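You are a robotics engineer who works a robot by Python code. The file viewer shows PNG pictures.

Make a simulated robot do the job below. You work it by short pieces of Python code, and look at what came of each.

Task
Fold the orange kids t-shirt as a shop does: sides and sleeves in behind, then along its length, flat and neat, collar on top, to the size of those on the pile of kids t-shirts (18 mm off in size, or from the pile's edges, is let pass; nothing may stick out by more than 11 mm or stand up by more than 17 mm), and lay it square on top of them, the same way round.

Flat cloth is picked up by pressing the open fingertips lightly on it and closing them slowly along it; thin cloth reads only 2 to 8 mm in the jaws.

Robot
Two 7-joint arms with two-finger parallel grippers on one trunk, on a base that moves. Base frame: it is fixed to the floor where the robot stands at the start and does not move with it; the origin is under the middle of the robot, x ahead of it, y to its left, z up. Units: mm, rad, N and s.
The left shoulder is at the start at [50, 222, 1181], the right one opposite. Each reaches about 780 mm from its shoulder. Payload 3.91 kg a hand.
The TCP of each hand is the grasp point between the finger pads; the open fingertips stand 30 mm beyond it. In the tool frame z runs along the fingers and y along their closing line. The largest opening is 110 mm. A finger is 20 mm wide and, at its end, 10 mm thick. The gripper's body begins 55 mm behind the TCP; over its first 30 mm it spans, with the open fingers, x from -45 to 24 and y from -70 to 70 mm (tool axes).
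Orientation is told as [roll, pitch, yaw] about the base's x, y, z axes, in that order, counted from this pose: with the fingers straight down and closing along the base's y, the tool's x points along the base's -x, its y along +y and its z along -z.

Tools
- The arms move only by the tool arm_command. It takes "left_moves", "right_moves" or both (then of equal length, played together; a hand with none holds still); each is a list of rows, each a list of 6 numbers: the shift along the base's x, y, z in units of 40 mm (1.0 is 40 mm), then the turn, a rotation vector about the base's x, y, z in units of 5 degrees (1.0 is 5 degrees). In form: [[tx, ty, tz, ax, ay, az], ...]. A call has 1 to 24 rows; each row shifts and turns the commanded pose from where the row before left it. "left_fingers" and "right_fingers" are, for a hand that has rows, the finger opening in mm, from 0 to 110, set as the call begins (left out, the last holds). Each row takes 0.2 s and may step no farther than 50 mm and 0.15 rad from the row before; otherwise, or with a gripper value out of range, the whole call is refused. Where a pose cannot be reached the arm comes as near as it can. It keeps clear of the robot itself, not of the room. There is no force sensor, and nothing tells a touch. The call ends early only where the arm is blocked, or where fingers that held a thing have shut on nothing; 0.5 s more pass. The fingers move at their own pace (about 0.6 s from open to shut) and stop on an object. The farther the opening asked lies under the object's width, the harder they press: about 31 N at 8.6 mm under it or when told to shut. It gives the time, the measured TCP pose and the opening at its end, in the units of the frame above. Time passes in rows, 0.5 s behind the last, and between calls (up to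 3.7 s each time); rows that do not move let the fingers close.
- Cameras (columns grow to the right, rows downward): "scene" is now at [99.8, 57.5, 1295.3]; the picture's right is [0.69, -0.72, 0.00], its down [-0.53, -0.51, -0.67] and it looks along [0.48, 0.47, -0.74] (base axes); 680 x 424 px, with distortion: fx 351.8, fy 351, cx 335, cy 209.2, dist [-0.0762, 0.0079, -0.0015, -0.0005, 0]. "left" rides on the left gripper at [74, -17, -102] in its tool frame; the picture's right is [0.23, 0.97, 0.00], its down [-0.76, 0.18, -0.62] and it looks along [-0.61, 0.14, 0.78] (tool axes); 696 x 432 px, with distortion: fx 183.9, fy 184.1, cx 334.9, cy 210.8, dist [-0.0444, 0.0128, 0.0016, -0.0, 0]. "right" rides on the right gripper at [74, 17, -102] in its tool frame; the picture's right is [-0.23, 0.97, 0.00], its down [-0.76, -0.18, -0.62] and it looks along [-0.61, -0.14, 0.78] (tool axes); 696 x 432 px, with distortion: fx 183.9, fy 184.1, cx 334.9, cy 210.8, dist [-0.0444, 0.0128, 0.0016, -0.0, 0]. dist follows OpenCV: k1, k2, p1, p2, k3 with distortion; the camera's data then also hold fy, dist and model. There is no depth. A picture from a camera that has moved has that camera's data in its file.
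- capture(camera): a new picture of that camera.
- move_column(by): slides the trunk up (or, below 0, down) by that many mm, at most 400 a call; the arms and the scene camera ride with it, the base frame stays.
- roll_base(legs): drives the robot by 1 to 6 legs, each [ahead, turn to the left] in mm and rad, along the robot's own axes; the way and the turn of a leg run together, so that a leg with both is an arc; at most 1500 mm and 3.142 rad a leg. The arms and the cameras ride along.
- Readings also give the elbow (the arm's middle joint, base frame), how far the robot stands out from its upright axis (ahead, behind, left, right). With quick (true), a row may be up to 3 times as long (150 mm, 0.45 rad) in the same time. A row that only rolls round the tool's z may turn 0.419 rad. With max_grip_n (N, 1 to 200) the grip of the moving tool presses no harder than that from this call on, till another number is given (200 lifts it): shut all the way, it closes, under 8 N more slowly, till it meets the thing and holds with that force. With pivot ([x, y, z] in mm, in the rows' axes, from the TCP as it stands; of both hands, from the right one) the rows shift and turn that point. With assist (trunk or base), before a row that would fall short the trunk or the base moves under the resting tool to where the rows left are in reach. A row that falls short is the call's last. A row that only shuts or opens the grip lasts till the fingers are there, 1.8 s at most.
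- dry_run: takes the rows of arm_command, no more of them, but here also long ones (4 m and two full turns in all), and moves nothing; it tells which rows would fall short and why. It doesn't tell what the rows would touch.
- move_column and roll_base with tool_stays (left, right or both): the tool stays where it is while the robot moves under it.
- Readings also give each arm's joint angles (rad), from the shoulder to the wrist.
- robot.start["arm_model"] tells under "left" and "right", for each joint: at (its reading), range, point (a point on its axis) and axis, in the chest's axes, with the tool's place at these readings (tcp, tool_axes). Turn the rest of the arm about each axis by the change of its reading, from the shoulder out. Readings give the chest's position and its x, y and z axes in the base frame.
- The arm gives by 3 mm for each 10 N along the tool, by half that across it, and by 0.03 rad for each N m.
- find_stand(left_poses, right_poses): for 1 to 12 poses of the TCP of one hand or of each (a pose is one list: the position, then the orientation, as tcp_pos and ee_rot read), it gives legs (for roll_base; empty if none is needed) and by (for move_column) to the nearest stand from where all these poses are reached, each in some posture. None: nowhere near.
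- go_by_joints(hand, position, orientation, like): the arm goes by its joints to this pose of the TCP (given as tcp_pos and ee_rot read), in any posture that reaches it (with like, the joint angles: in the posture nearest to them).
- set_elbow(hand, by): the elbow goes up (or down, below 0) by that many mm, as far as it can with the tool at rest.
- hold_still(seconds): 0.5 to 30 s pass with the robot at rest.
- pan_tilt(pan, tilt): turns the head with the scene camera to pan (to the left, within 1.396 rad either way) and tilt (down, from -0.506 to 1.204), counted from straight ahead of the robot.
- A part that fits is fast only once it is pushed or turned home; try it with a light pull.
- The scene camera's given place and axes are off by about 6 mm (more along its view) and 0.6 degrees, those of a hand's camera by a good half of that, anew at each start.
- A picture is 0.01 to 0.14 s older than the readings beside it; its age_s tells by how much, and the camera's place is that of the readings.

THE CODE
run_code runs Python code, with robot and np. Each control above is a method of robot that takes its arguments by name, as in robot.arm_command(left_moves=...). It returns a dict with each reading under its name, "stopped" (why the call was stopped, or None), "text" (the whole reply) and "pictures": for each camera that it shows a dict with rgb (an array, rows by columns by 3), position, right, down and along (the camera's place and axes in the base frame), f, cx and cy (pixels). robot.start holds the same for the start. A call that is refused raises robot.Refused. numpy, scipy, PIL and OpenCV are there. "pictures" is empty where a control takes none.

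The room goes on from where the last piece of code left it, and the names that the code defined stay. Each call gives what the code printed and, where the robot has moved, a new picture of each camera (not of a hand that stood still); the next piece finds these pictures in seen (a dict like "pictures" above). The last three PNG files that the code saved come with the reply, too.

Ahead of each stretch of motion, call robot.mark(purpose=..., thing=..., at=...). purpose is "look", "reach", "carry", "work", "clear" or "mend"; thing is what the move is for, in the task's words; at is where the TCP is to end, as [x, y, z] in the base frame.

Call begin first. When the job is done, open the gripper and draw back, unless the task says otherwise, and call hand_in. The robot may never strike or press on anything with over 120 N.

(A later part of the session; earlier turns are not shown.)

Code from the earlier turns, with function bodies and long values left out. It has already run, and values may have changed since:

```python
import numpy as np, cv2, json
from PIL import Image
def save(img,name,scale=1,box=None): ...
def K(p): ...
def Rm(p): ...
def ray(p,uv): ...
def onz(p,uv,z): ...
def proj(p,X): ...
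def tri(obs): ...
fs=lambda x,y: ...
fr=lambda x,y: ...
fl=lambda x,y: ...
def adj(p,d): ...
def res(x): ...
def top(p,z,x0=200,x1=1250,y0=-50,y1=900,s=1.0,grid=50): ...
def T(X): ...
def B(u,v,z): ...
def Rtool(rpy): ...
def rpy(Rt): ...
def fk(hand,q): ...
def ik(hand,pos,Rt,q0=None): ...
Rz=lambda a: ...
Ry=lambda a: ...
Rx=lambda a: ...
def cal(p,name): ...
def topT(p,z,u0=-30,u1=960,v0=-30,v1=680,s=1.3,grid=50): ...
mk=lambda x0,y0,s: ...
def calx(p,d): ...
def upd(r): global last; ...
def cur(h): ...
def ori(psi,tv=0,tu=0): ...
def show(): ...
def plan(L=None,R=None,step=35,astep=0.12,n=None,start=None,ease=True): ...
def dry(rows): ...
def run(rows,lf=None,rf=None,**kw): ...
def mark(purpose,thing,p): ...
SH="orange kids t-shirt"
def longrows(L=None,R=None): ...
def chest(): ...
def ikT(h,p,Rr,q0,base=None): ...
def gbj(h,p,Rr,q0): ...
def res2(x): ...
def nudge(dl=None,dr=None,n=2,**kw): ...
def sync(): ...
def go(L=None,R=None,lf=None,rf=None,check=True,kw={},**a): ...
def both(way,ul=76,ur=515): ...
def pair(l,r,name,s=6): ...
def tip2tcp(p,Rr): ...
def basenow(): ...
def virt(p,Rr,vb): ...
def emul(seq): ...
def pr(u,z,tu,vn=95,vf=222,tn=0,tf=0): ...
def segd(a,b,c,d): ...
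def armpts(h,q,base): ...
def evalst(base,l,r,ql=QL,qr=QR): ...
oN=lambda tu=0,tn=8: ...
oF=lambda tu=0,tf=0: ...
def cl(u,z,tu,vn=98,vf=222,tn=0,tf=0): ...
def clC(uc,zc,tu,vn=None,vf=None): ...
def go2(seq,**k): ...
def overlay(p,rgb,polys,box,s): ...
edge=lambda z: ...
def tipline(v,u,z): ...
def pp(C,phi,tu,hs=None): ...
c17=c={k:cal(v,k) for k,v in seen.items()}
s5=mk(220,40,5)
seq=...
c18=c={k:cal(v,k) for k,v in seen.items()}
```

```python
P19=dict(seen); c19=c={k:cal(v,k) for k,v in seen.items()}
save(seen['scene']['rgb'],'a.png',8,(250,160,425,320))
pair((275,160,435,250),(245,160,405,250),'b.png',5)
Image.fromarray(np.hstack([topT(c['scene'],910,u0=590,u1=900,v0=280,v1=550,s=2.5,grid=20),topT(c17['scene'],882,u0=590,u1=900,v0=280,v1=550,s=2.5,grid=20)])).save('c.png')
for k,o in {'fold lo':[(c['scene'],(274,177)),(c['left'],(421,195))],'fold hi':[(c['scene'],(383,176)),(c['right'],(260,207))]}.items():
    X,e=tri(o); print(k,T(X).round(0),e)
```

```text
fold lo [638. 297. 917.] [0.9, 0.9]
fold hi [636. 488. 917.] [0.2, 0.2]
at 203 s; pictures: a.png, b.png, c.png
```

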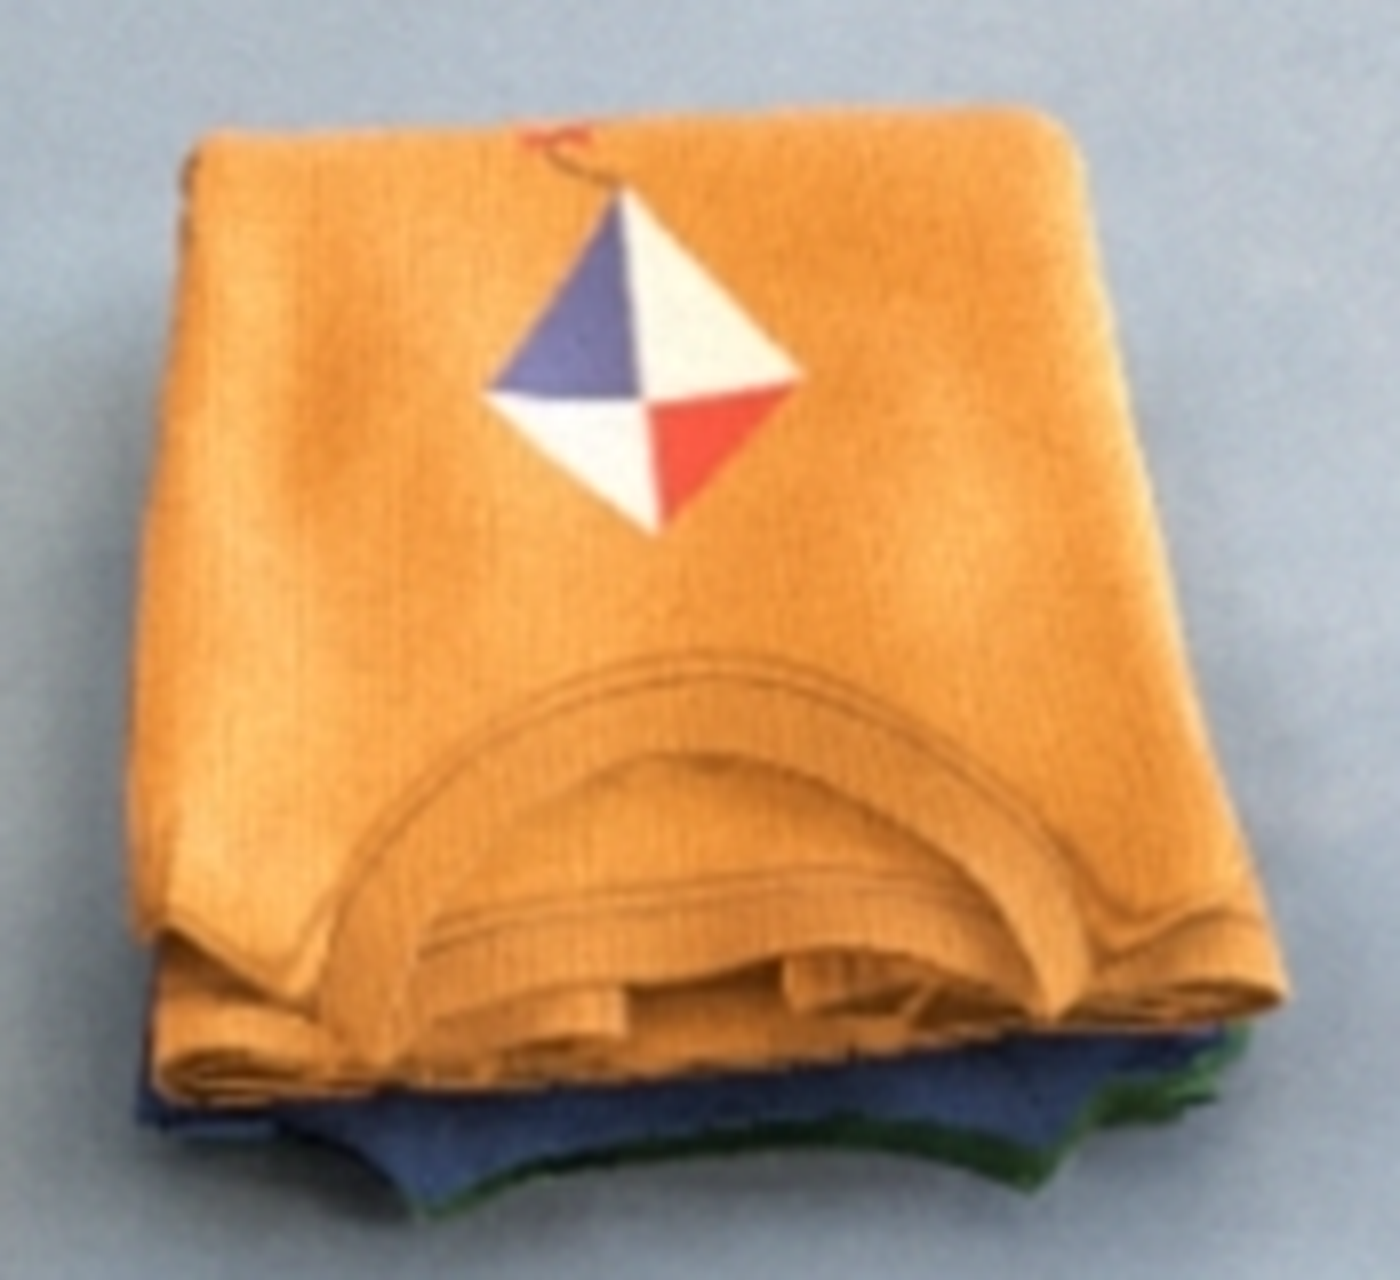

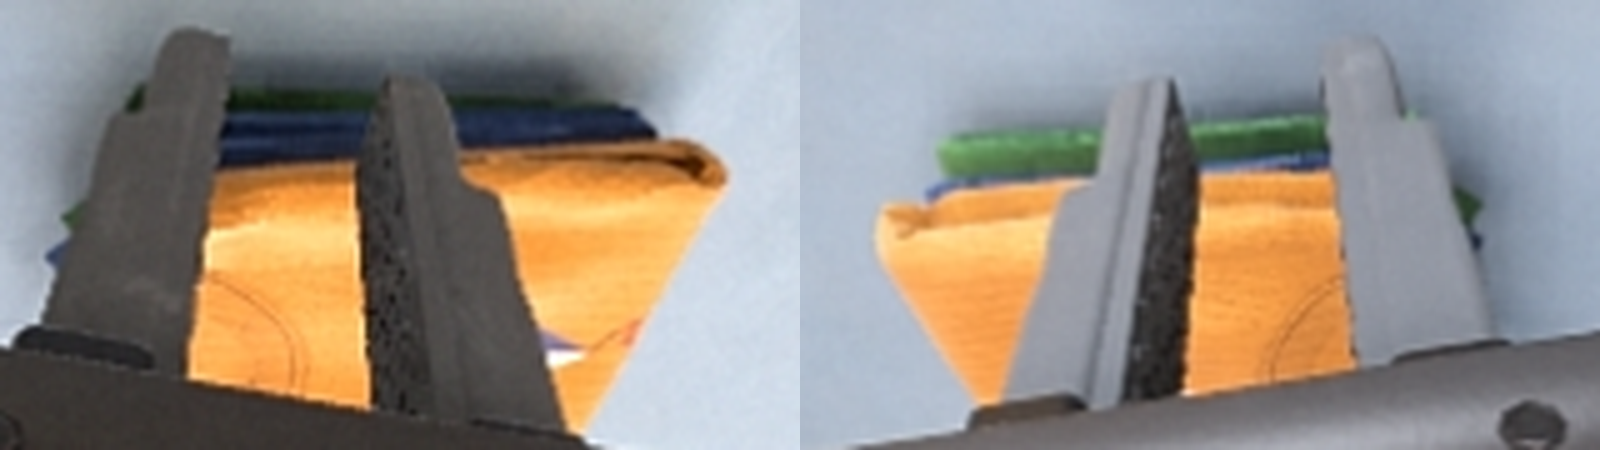

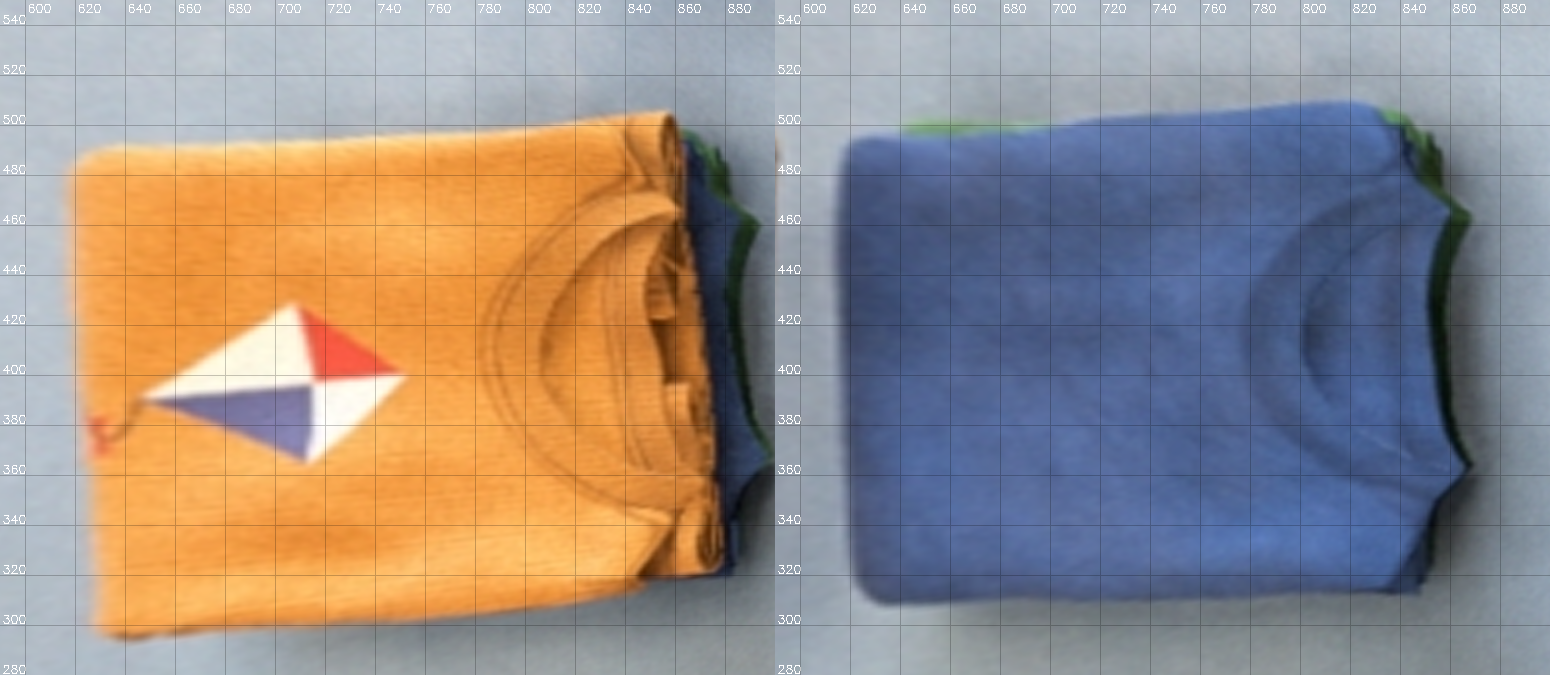

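```python
mark("mend",SH,(655,298,927))
oP=ori(90,0,0)
print(go(L=[((720,255,985),ori(90,0,-6)),((657,272,945),oP),((655,277,927),oP)],lf=24,step=28)); show()
```

```text
dry(11): every row is in reach
True
left [655.1 277.  927.2] z [-0. -0. -1.] x [-0. -1.  0.] w 23.7 q [ 1.46  0.19 -1.57  0.71  1.51 -1.48 -1.05] el [ 913.  151. 1146.]
right [ 867.2  597.8 1029.5] z [-0.34 -0.01 -0.94] x [-0.02  1.   -0.  ] w 23.7 q [ 1.96  0.97 -1.89  2.3   1.4  -1.34 -0.25] el [1034.  867. 1243.]
base [1256.7  407.9] -179.6 chest z 1178.6 t 205.5
at 206 s; pictures: scene, left
```

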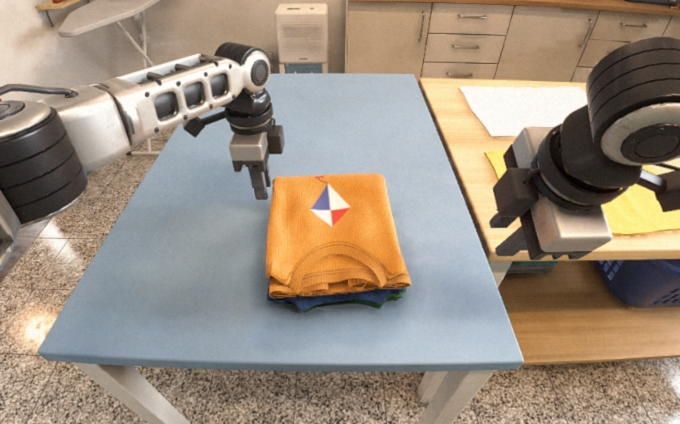

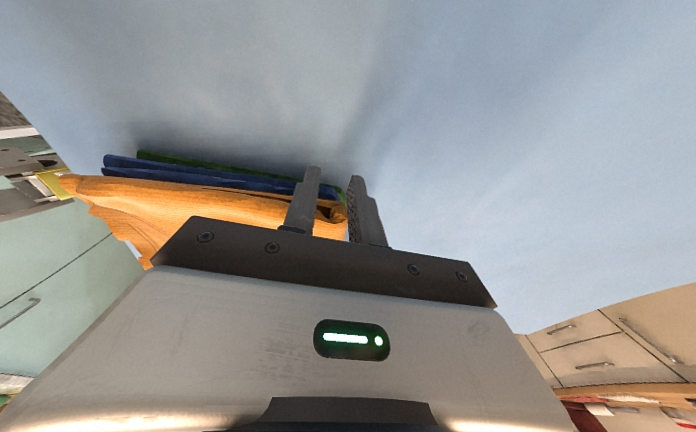

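```python
P20=dict(seen); c20=c={k:cal(v,k) for k,v in seen.items()}
polys=[([(u,298,z) for z in (890,900,910,920)],(0,255,0)) for u in (620,640,660,680,760,840)]+[([(u,298,z) for u in range(620,860,20)],(255,0,0)) for z in (890,920)]
Image.fromarray(overlay(c['left'],seen['left']['rgb'],polys,(50,135,400,275),5)).save('a.png')
print('roll end',T(tri([(c['left'],(347,216)),(c19['left'],(421,195))])[0]).round(0))
```

```text
roll end [639. 296. 918.]
at 206 s; pictures: a.png
```

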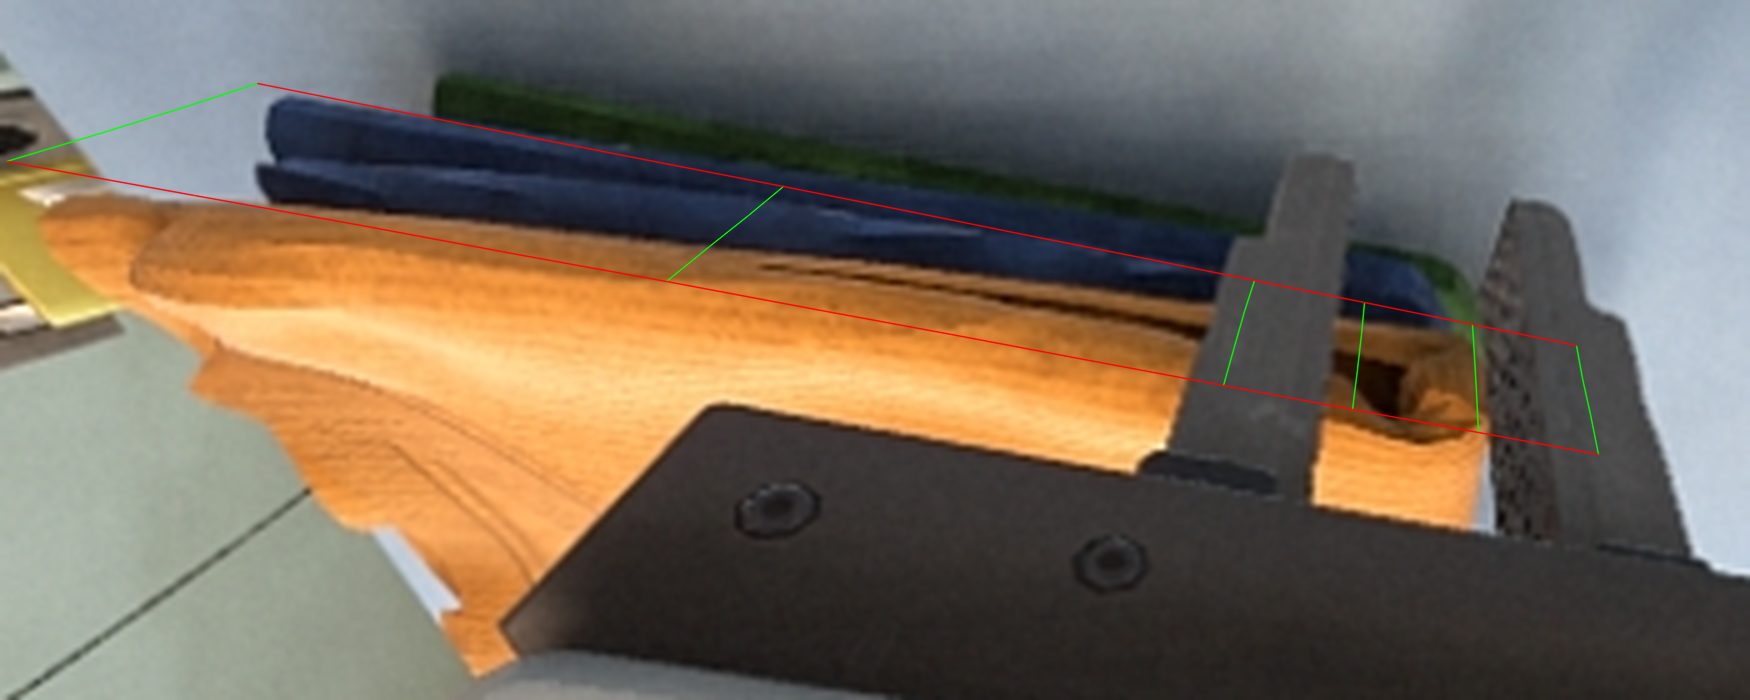

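```python
print(go(L=[((665,283,926),oP),((660,299,926),oP)],step=5,check=False)); show()
p=robot.capture(camera='scene')['pictures']['scene']
Image.fromarray(np.hstack([topT(cal(p,'scene'),910,u0=590,u1=900,v0=280,v1=550,s=2.5,grid=20),topT(c17['scene'],882,u0=590,u1=900,v0=280,v1=550,s=2.5,grid=20)])).save('c.png')
```

```text
True
left [660.6 299.  926.6] z [-0. -0. -1.] x [-0. -1.  0.] w 23.7 q [ 1.46  0.16 -1.57  0.73  1.5  -1.48 -1.  ] el [ 912.  160. 1145.]
right [ 867.3  597.9 1029.5] z [-0.34 -0.01 -0.94] x [-0.02  1.   -0.  ] w 23.7 q [ 1.96  0.97 -1.89  2.3   1.4  -1.34 -0.25] el [1034.  867. 1243.]
base [1256.7  407.9] -179.6 chest z 1178.6 t 207.2
at 207 s; pictures: scene, left, c.png
```

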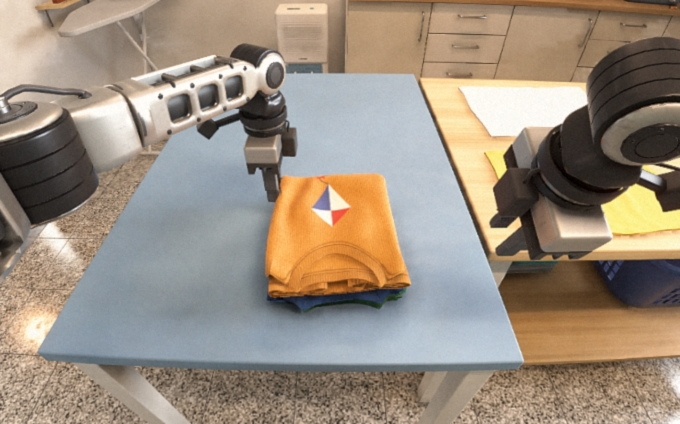

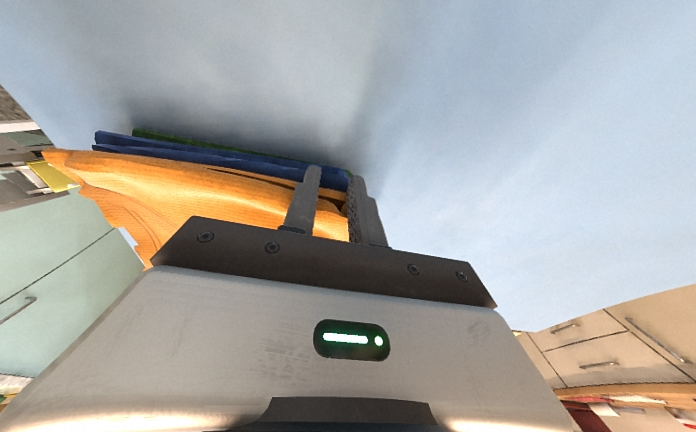

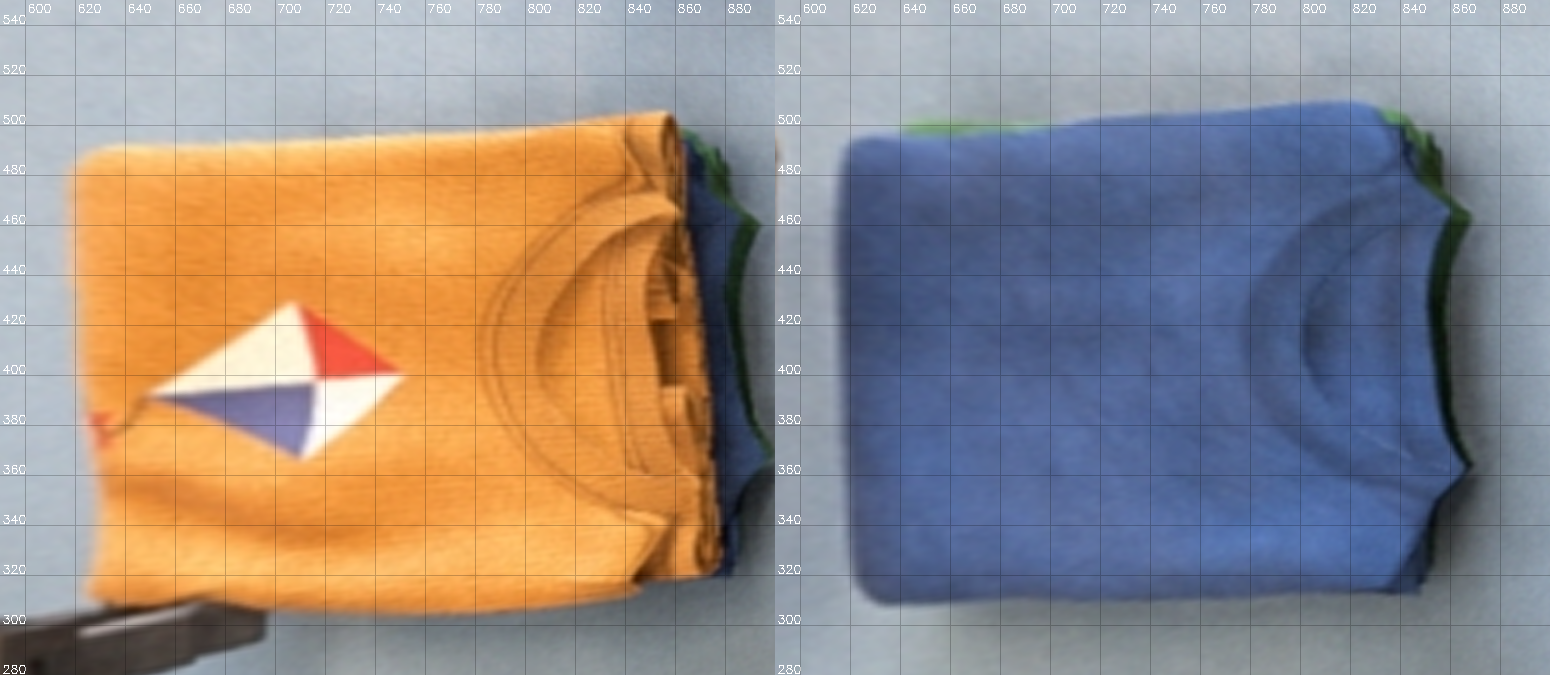

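```python
mark("clear",SH,(690,265,990))
print(go(L=[((662,278,928),oP),((690,285,1010),oP)],step=16,check=False)); show()
p=robot.capture(camera='scene')['pictures']['scene']
Image.fromarray(np.hstack([topT(cal(p,'scene'),910,u0=590,u1=900,v0=280,v1=550,s=2.5,grid=20),topT(c17['scene'],882,u0=590,u1=900,v0=280,v1=550,s=2.5,grid=20)])).save('c.png')
```

```text
True
left [ 690.5  285.5 1011.3] z [-0. -0. -1.] x [-0. -1.  0.] w 23.7 q [ 1.6   0.33 -1.54  1.06  1.57 -1.62 -0.85] el [ 919.  110. 1187.]
right [ 867.4  597.9 1029.5] z [-0.34 -0.01 -0.94] x [-0.02  1.   -0.  ] w 23.7 q [ 1.97  0.97 -1.89  2.3   1.4  -1.34 -0.25] el [1034.  867. 1242.]
base [1256.7  407.9] -179.6 chest z 1177.3 t 209.2
at 209 s; pictures: scene, left, c.png
```

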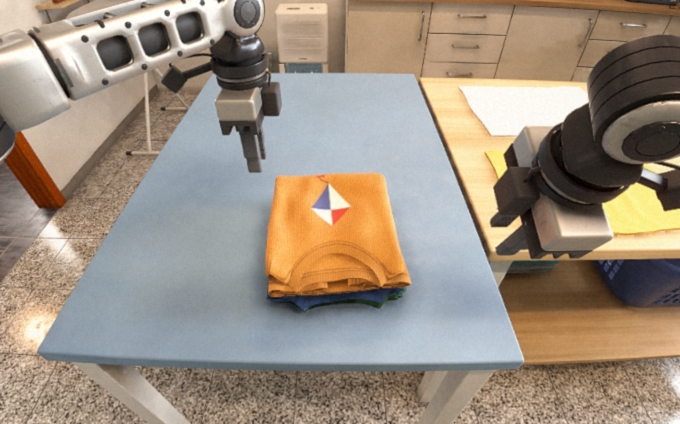

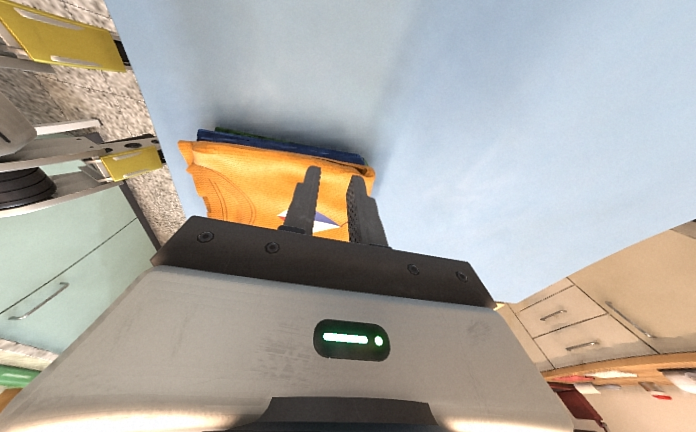

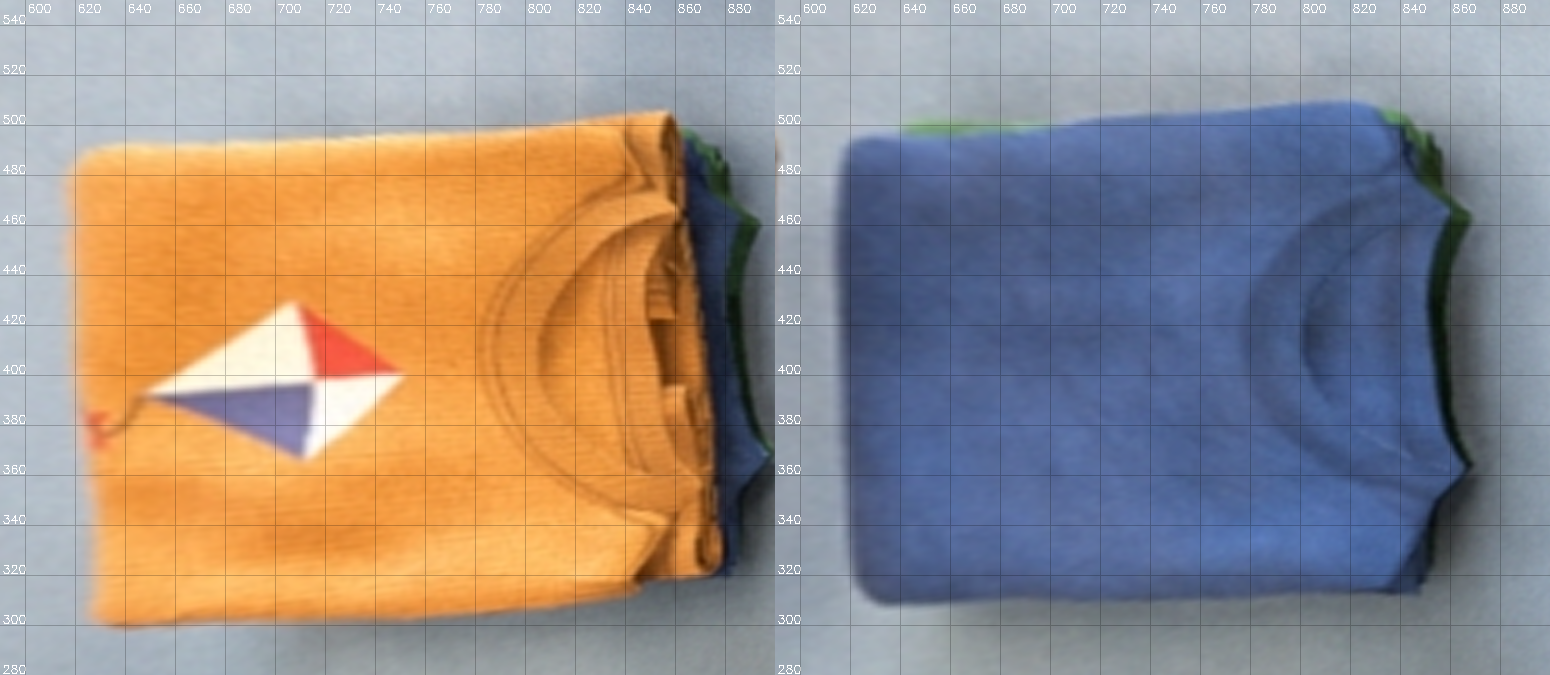

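```python
P21=dict(seen); c21=c={k:cal(v,k) for k,v in seen.items()}
save(seen['scene']['rgb'],'a.png',8,(250,160,425,320))
save(seen['left']['rgb'],'b.png',7,(165,115,395,245))
save(P19['right']['rgb'],'c.png',9,(245,165,400,250))
```

```text
at 209 s; pictures: a.png, b.png, c.png
```

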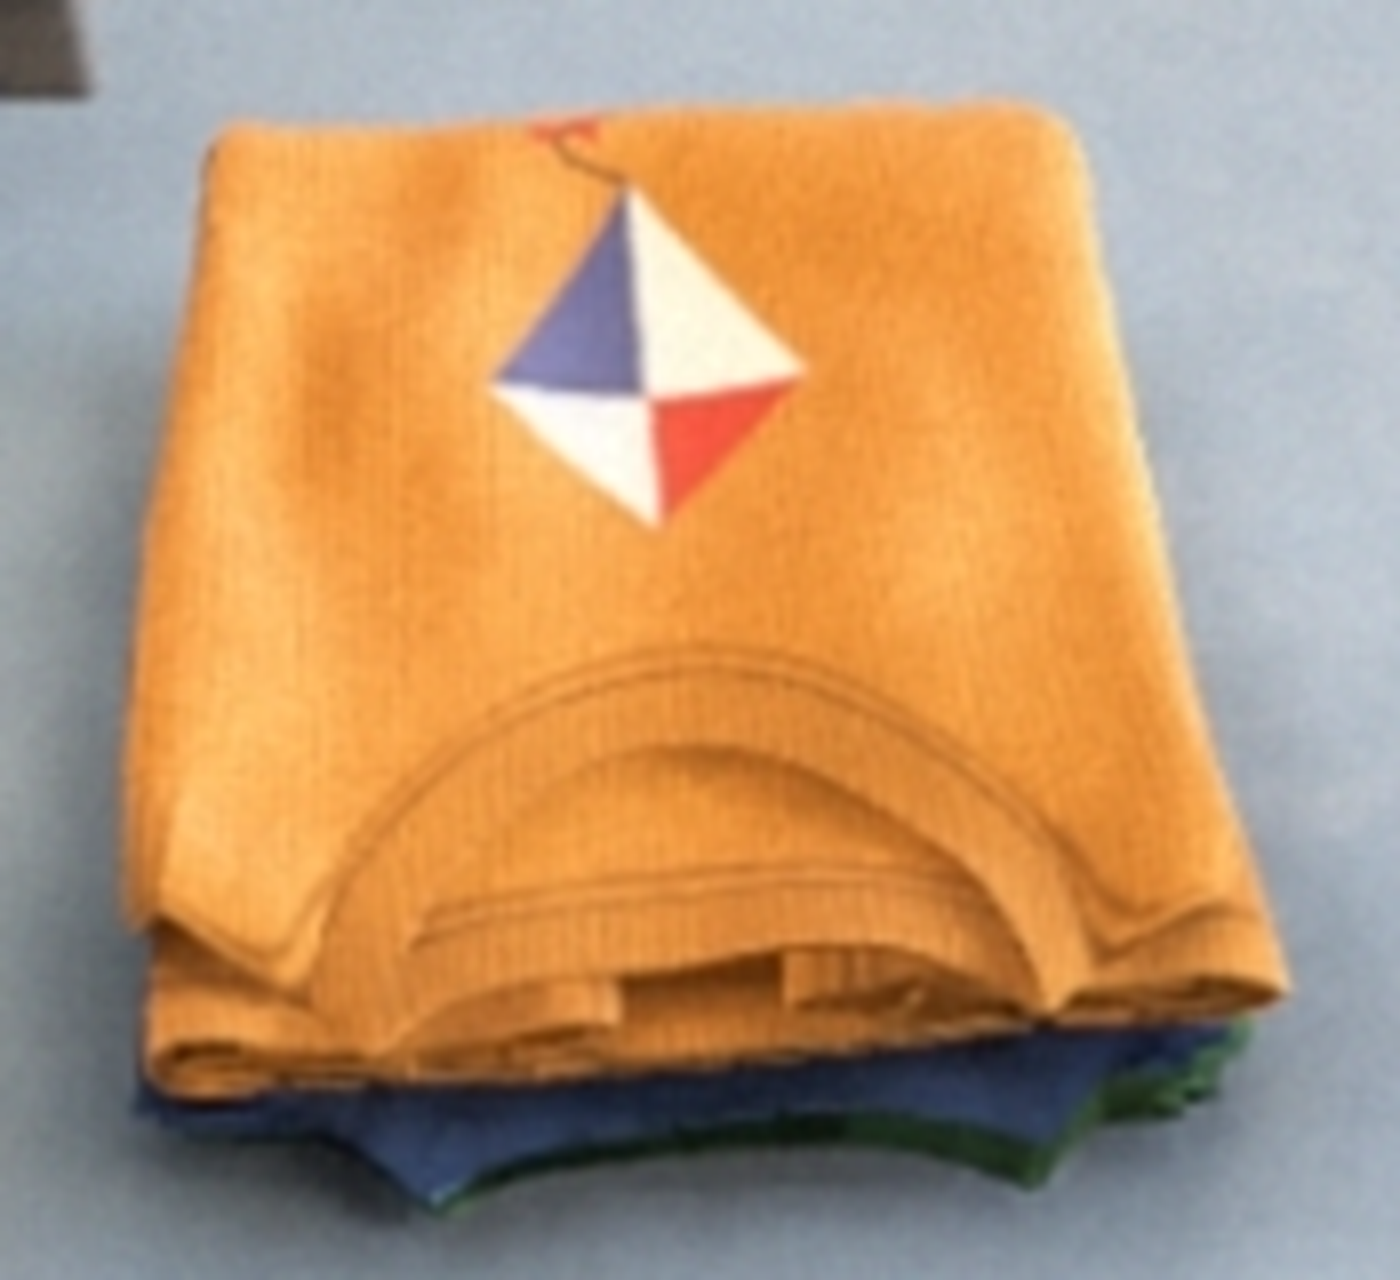

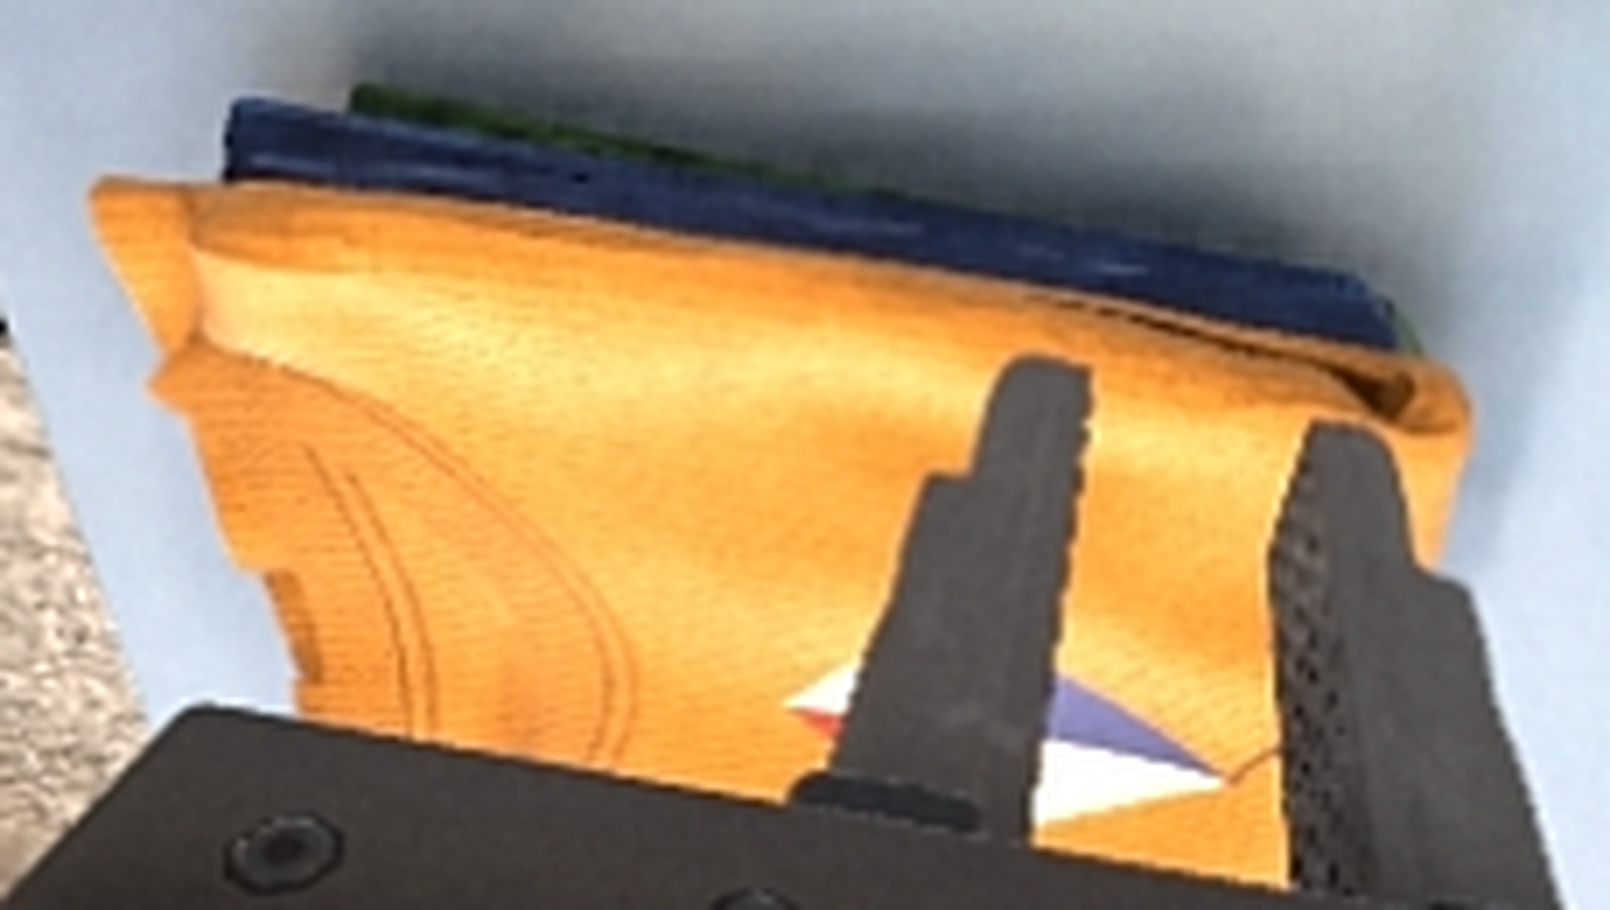

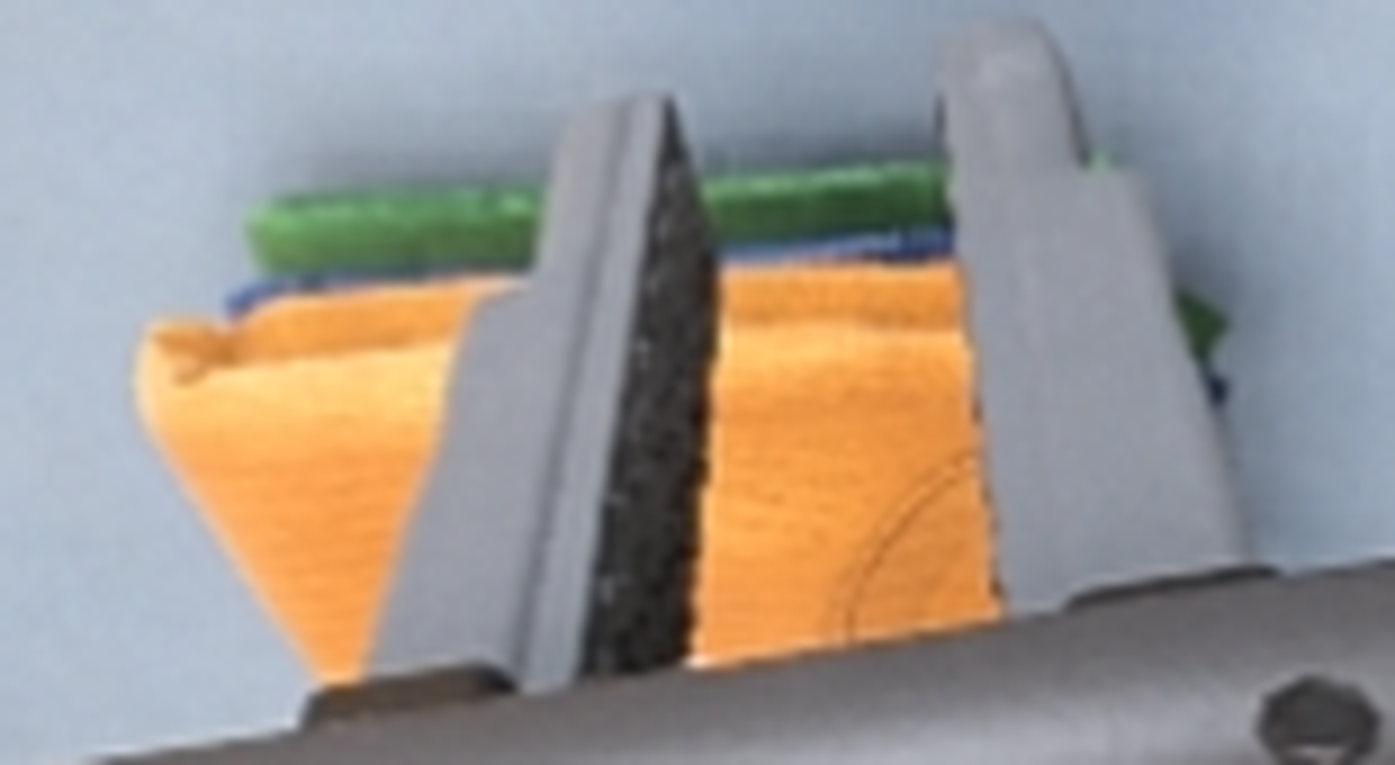

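```python
a8=mk(250,160,8); b7=mk(165,115,7); c9=mk(245,165,9)
for k,o in {'kite top':[(c['scene'],a8(657,533)),(c['left'],b7(781,707))],'kite bottom':[(c['scene'],a8(627,183)),(c['left'],b7(1228,783))],
 'collar tip lo':[(c['scene'],a8(375,1055)),(c['left'],b7(148,385))],'hem corner lo':[(c['scene'],a8(150,1065)),(c['left'],b7(88,190))],
 'shoulder lo':[(c['scene'],a8(160,905)),(c['left'],b7(192,248))],'flap1 corner':[(c['scene'],a8(618,1020)),(c['left'],b7(232,568))],
 'neck front':[(c['scene'],a8(700,643)),(c['left'],b7(632,720))],
 'fold lo':[(c['scene'],a8(210,150)),(c['left'],b7(1468,430))],'fold hi':[(c['scene'],a8(1060,120)),(c19['right'],c9(140,385))],
 'blue corner':[(c['scene'],a8(132,1108)),(c['left'],b7(232,102))]}.items():
    X,e=tri(o); print(k,T(X).round(0),e)
```

```text
kite top [750. 401. 907.] [0.4, 0.4]
kite bottom [656. 392. 916.] [0.5, 0.5]
collar tip lo [866. 355. 903.] [0.6, 0.6]
hem corner lo [868. 319. 903.] [0.2, 0.2]
shoulder lo [844. 320. 915.] [0.4, 0.4]
flap1 corner [859. 395. 903.] [1.0, 1.0]
neck front [780. 409. 909.] [0.6, 0.6]
fold lo [638. 302. 914.] [2.7, 2.7]
fold hi [634. 487. 917.] [0.5, 0.5]
blue corner [859. 311. 875.] [0.2, 0.2]
at 209 s; pictures: none, as the robot has not moved
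```

```python
old=np.array([T(onz(c17['scene'],s5(*a),z))[:2] for a,z in(((415,1306),878),((797,1292),876),((242,1243),873),((424,1316),858),((793,1316),858))]+[T(onz(c17['left'],(263,87),872))[:2]])
new=np.array([T(onz(c['scene'],a8(*a),z))[:2] for a,z in(((437,1206),878),((1045,1146),876),((132,1108),873),((447,1216),858),((1032,1190),858))]+[T(onz(c['left'],b7(1355,273),872))[:2]])
print(np.c_[old,new,new-old].round(0))
mo,mn=old.mean(0),new.mean(0); H=(old-mo).T@(new-mn); ang=np.arctan2(H[0,1]-H[1,0],H[0,0]+H[1,1]); Q=Rz(ang)[:2,:2]
print('turn',np.rad2deg(ang),'centre shift',(Q@(np.array([738,407])-mo)+mn-[738,407]).round(1),'resid',((old-mo)@Q.T+mn-new).round(0).tolist())
outline=np.array([(622,320),(634,309),(740,310),(840,313),(848,348),(861,361),(847,410),(857,466),(842,480),(828,508),(720,502),(630,496),(619,485),(616,420),(622,320)],float)
ol=(outline-mo)@Q.T+mn; print(ol.round(0).tolist())
im=topT(c['scene'],910,u0=590,u1=910,v0=270,v1=540,s=3.5,grid=20)
cv2.polylines(im,[np.c_[(ol[:,0]-590)*3.5,(540-ol[:,1])*3.5].astype(np.int32).reshape(-1,1,2)],False,(0,0,255),2,cv2.LINE_AA)
Image.fromarray(im).save('a.png')
```

```text
[[863. 362. 879. 365.  15.   3.]
 [857. 467. 865. 468.   8.   1.]
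 [840. 311. 857. 311.  17.  -0.]
 [854. 363. 869. 365.  15.   3.]
 [853. 468. 863. 467.  10.  -0.]
 [630. 309. 654. 297.  24. -12.]]
turn 3.7890758652631384 centre shift [13.2 -6.2] resid [[1.0, -1.0], [1.0, 1.0], [2.0, 1.0], [1.0, -1.0], [-1.0, 2.0], [-4.0, -1.0]]
[[641.0, 306.0], [654.0, 296.0], [760.0, 304.0], [859.0, 314.0], [865.0, 349.0], [877.0, 363.0], [860.0, 411.0], [866.0, 468.0], [850.0, 481.0], [834.0, 508.0], [727.0, 494.0], [638.0, 482.0], [627.0, 471.0], [629.0, 406.0], [641.0, 306.0]]
at 209 s; pictures: a.png
```

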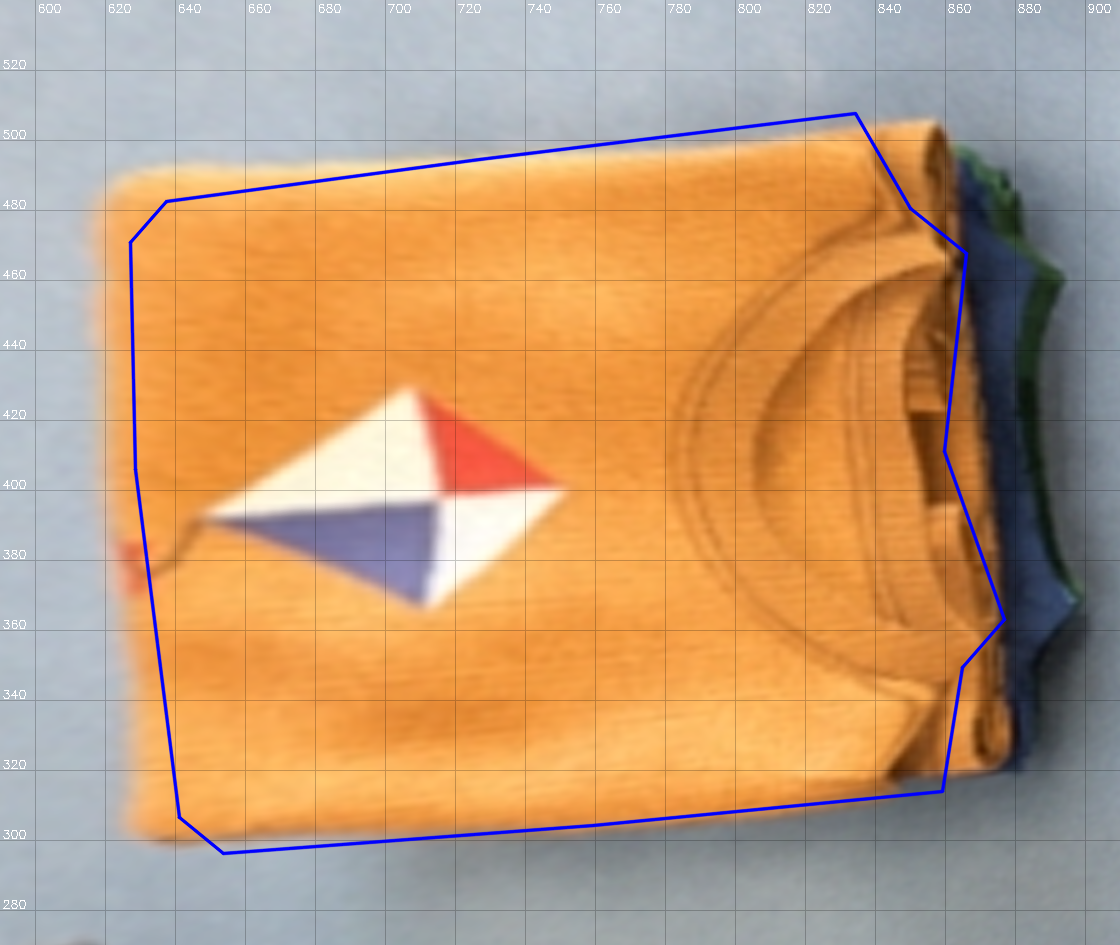

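```python
mark("clear",SH,(880,190,1070))
print(go(L=[((880,190,1070),ori(90,0,-10))],R=[((885,630,1070),ori(270,0,-10))],lf=110,rf=110,step=32)); show()
p=robot.capture(camera='scene')['pictures']['scene']; save(p['rgb'],'a.png',6,(230,150,450,330))
```

```text
dry(9): every row is in reach
True
left [ 881.6  190.8 1070.7] z [-0.18 -0.   -0.98] x [ 0. -1.  0.] w 109.7 q [ 1.71  1.05 -1.42  2.2   1.62 -1.67 -0.43] el [1045.  -62. 1204.]
right [ 884.8  630.6 1071.9] z [-0.17 -0.   -0.99] x [ 0.  1. -0.] w 109.7 q [ 2.06  1.06 -1.82  2.2   1.72 -1.51 -0.44] el [1060.  881. 1250.]
base [1256.7  407.9] -179.6 chest z 1177.8 t 211.3
at 211 s; pictures: scene, right, left, a.png
```

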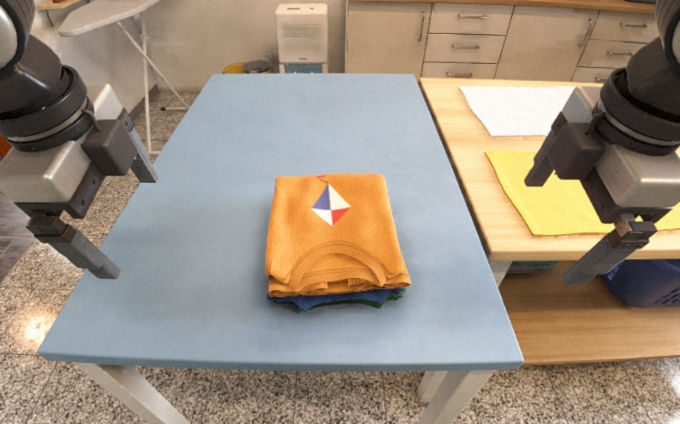

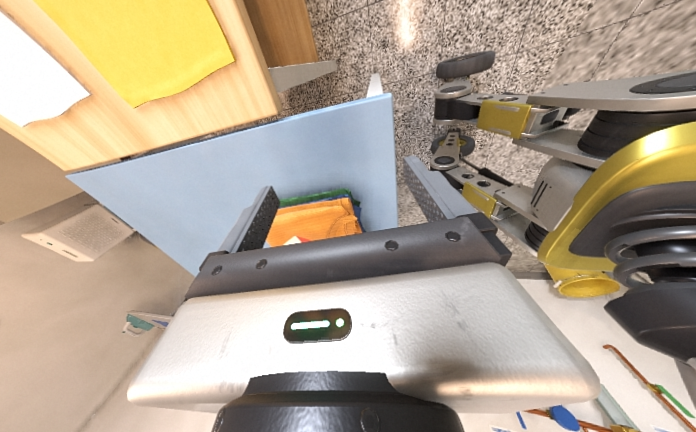

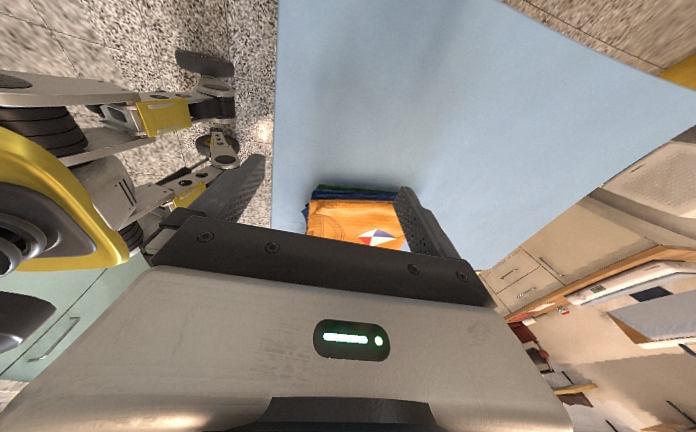

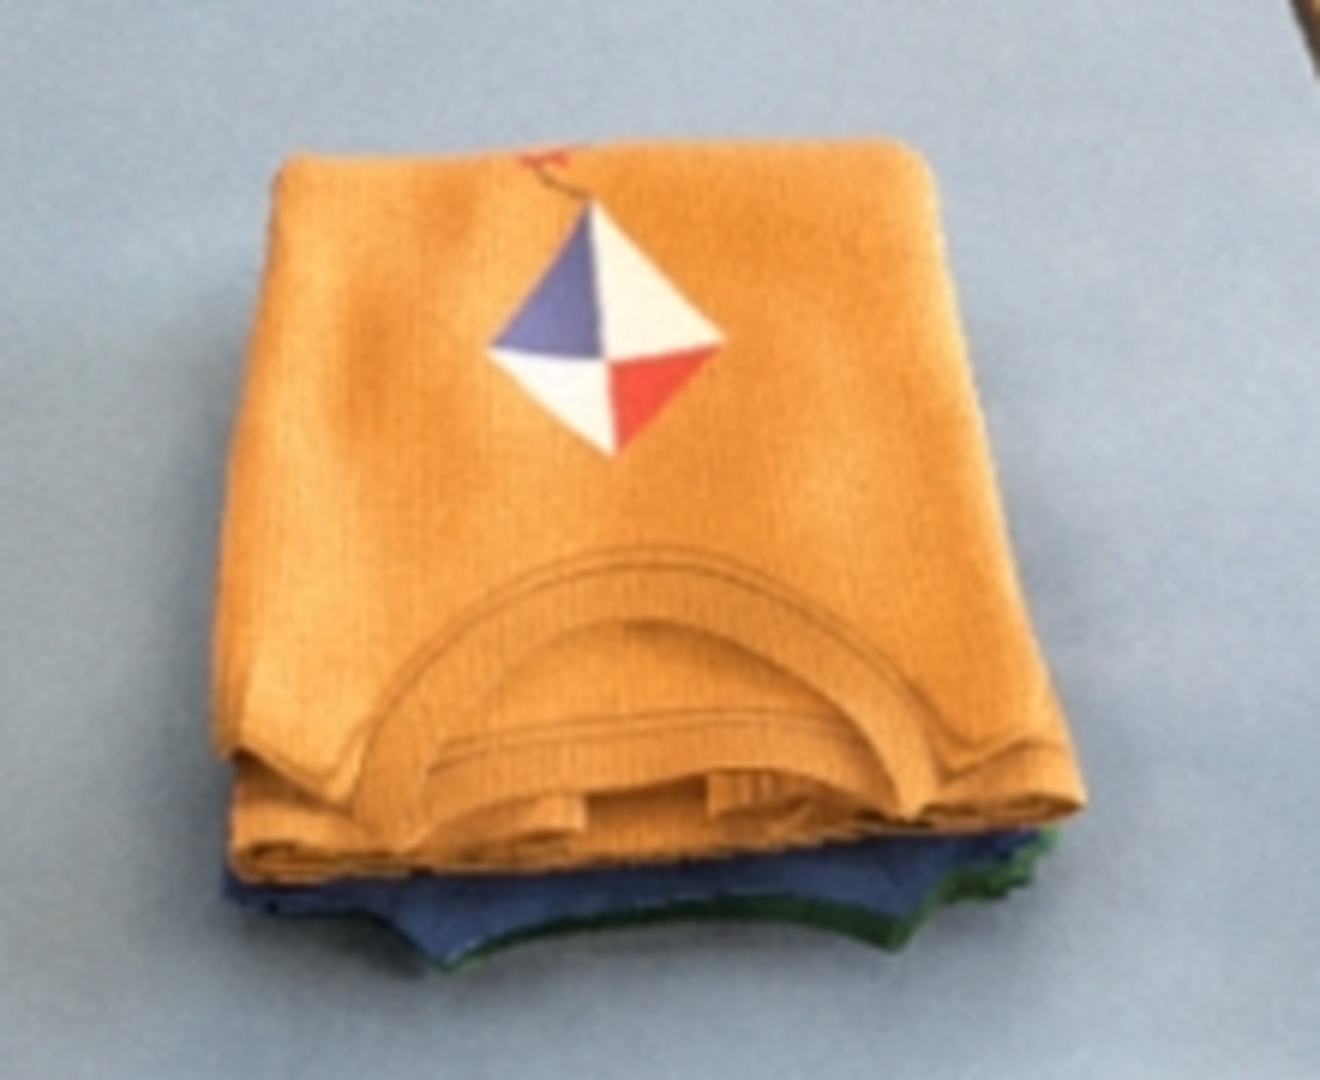

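Request:
hand_in()

```text
Handed in.
```

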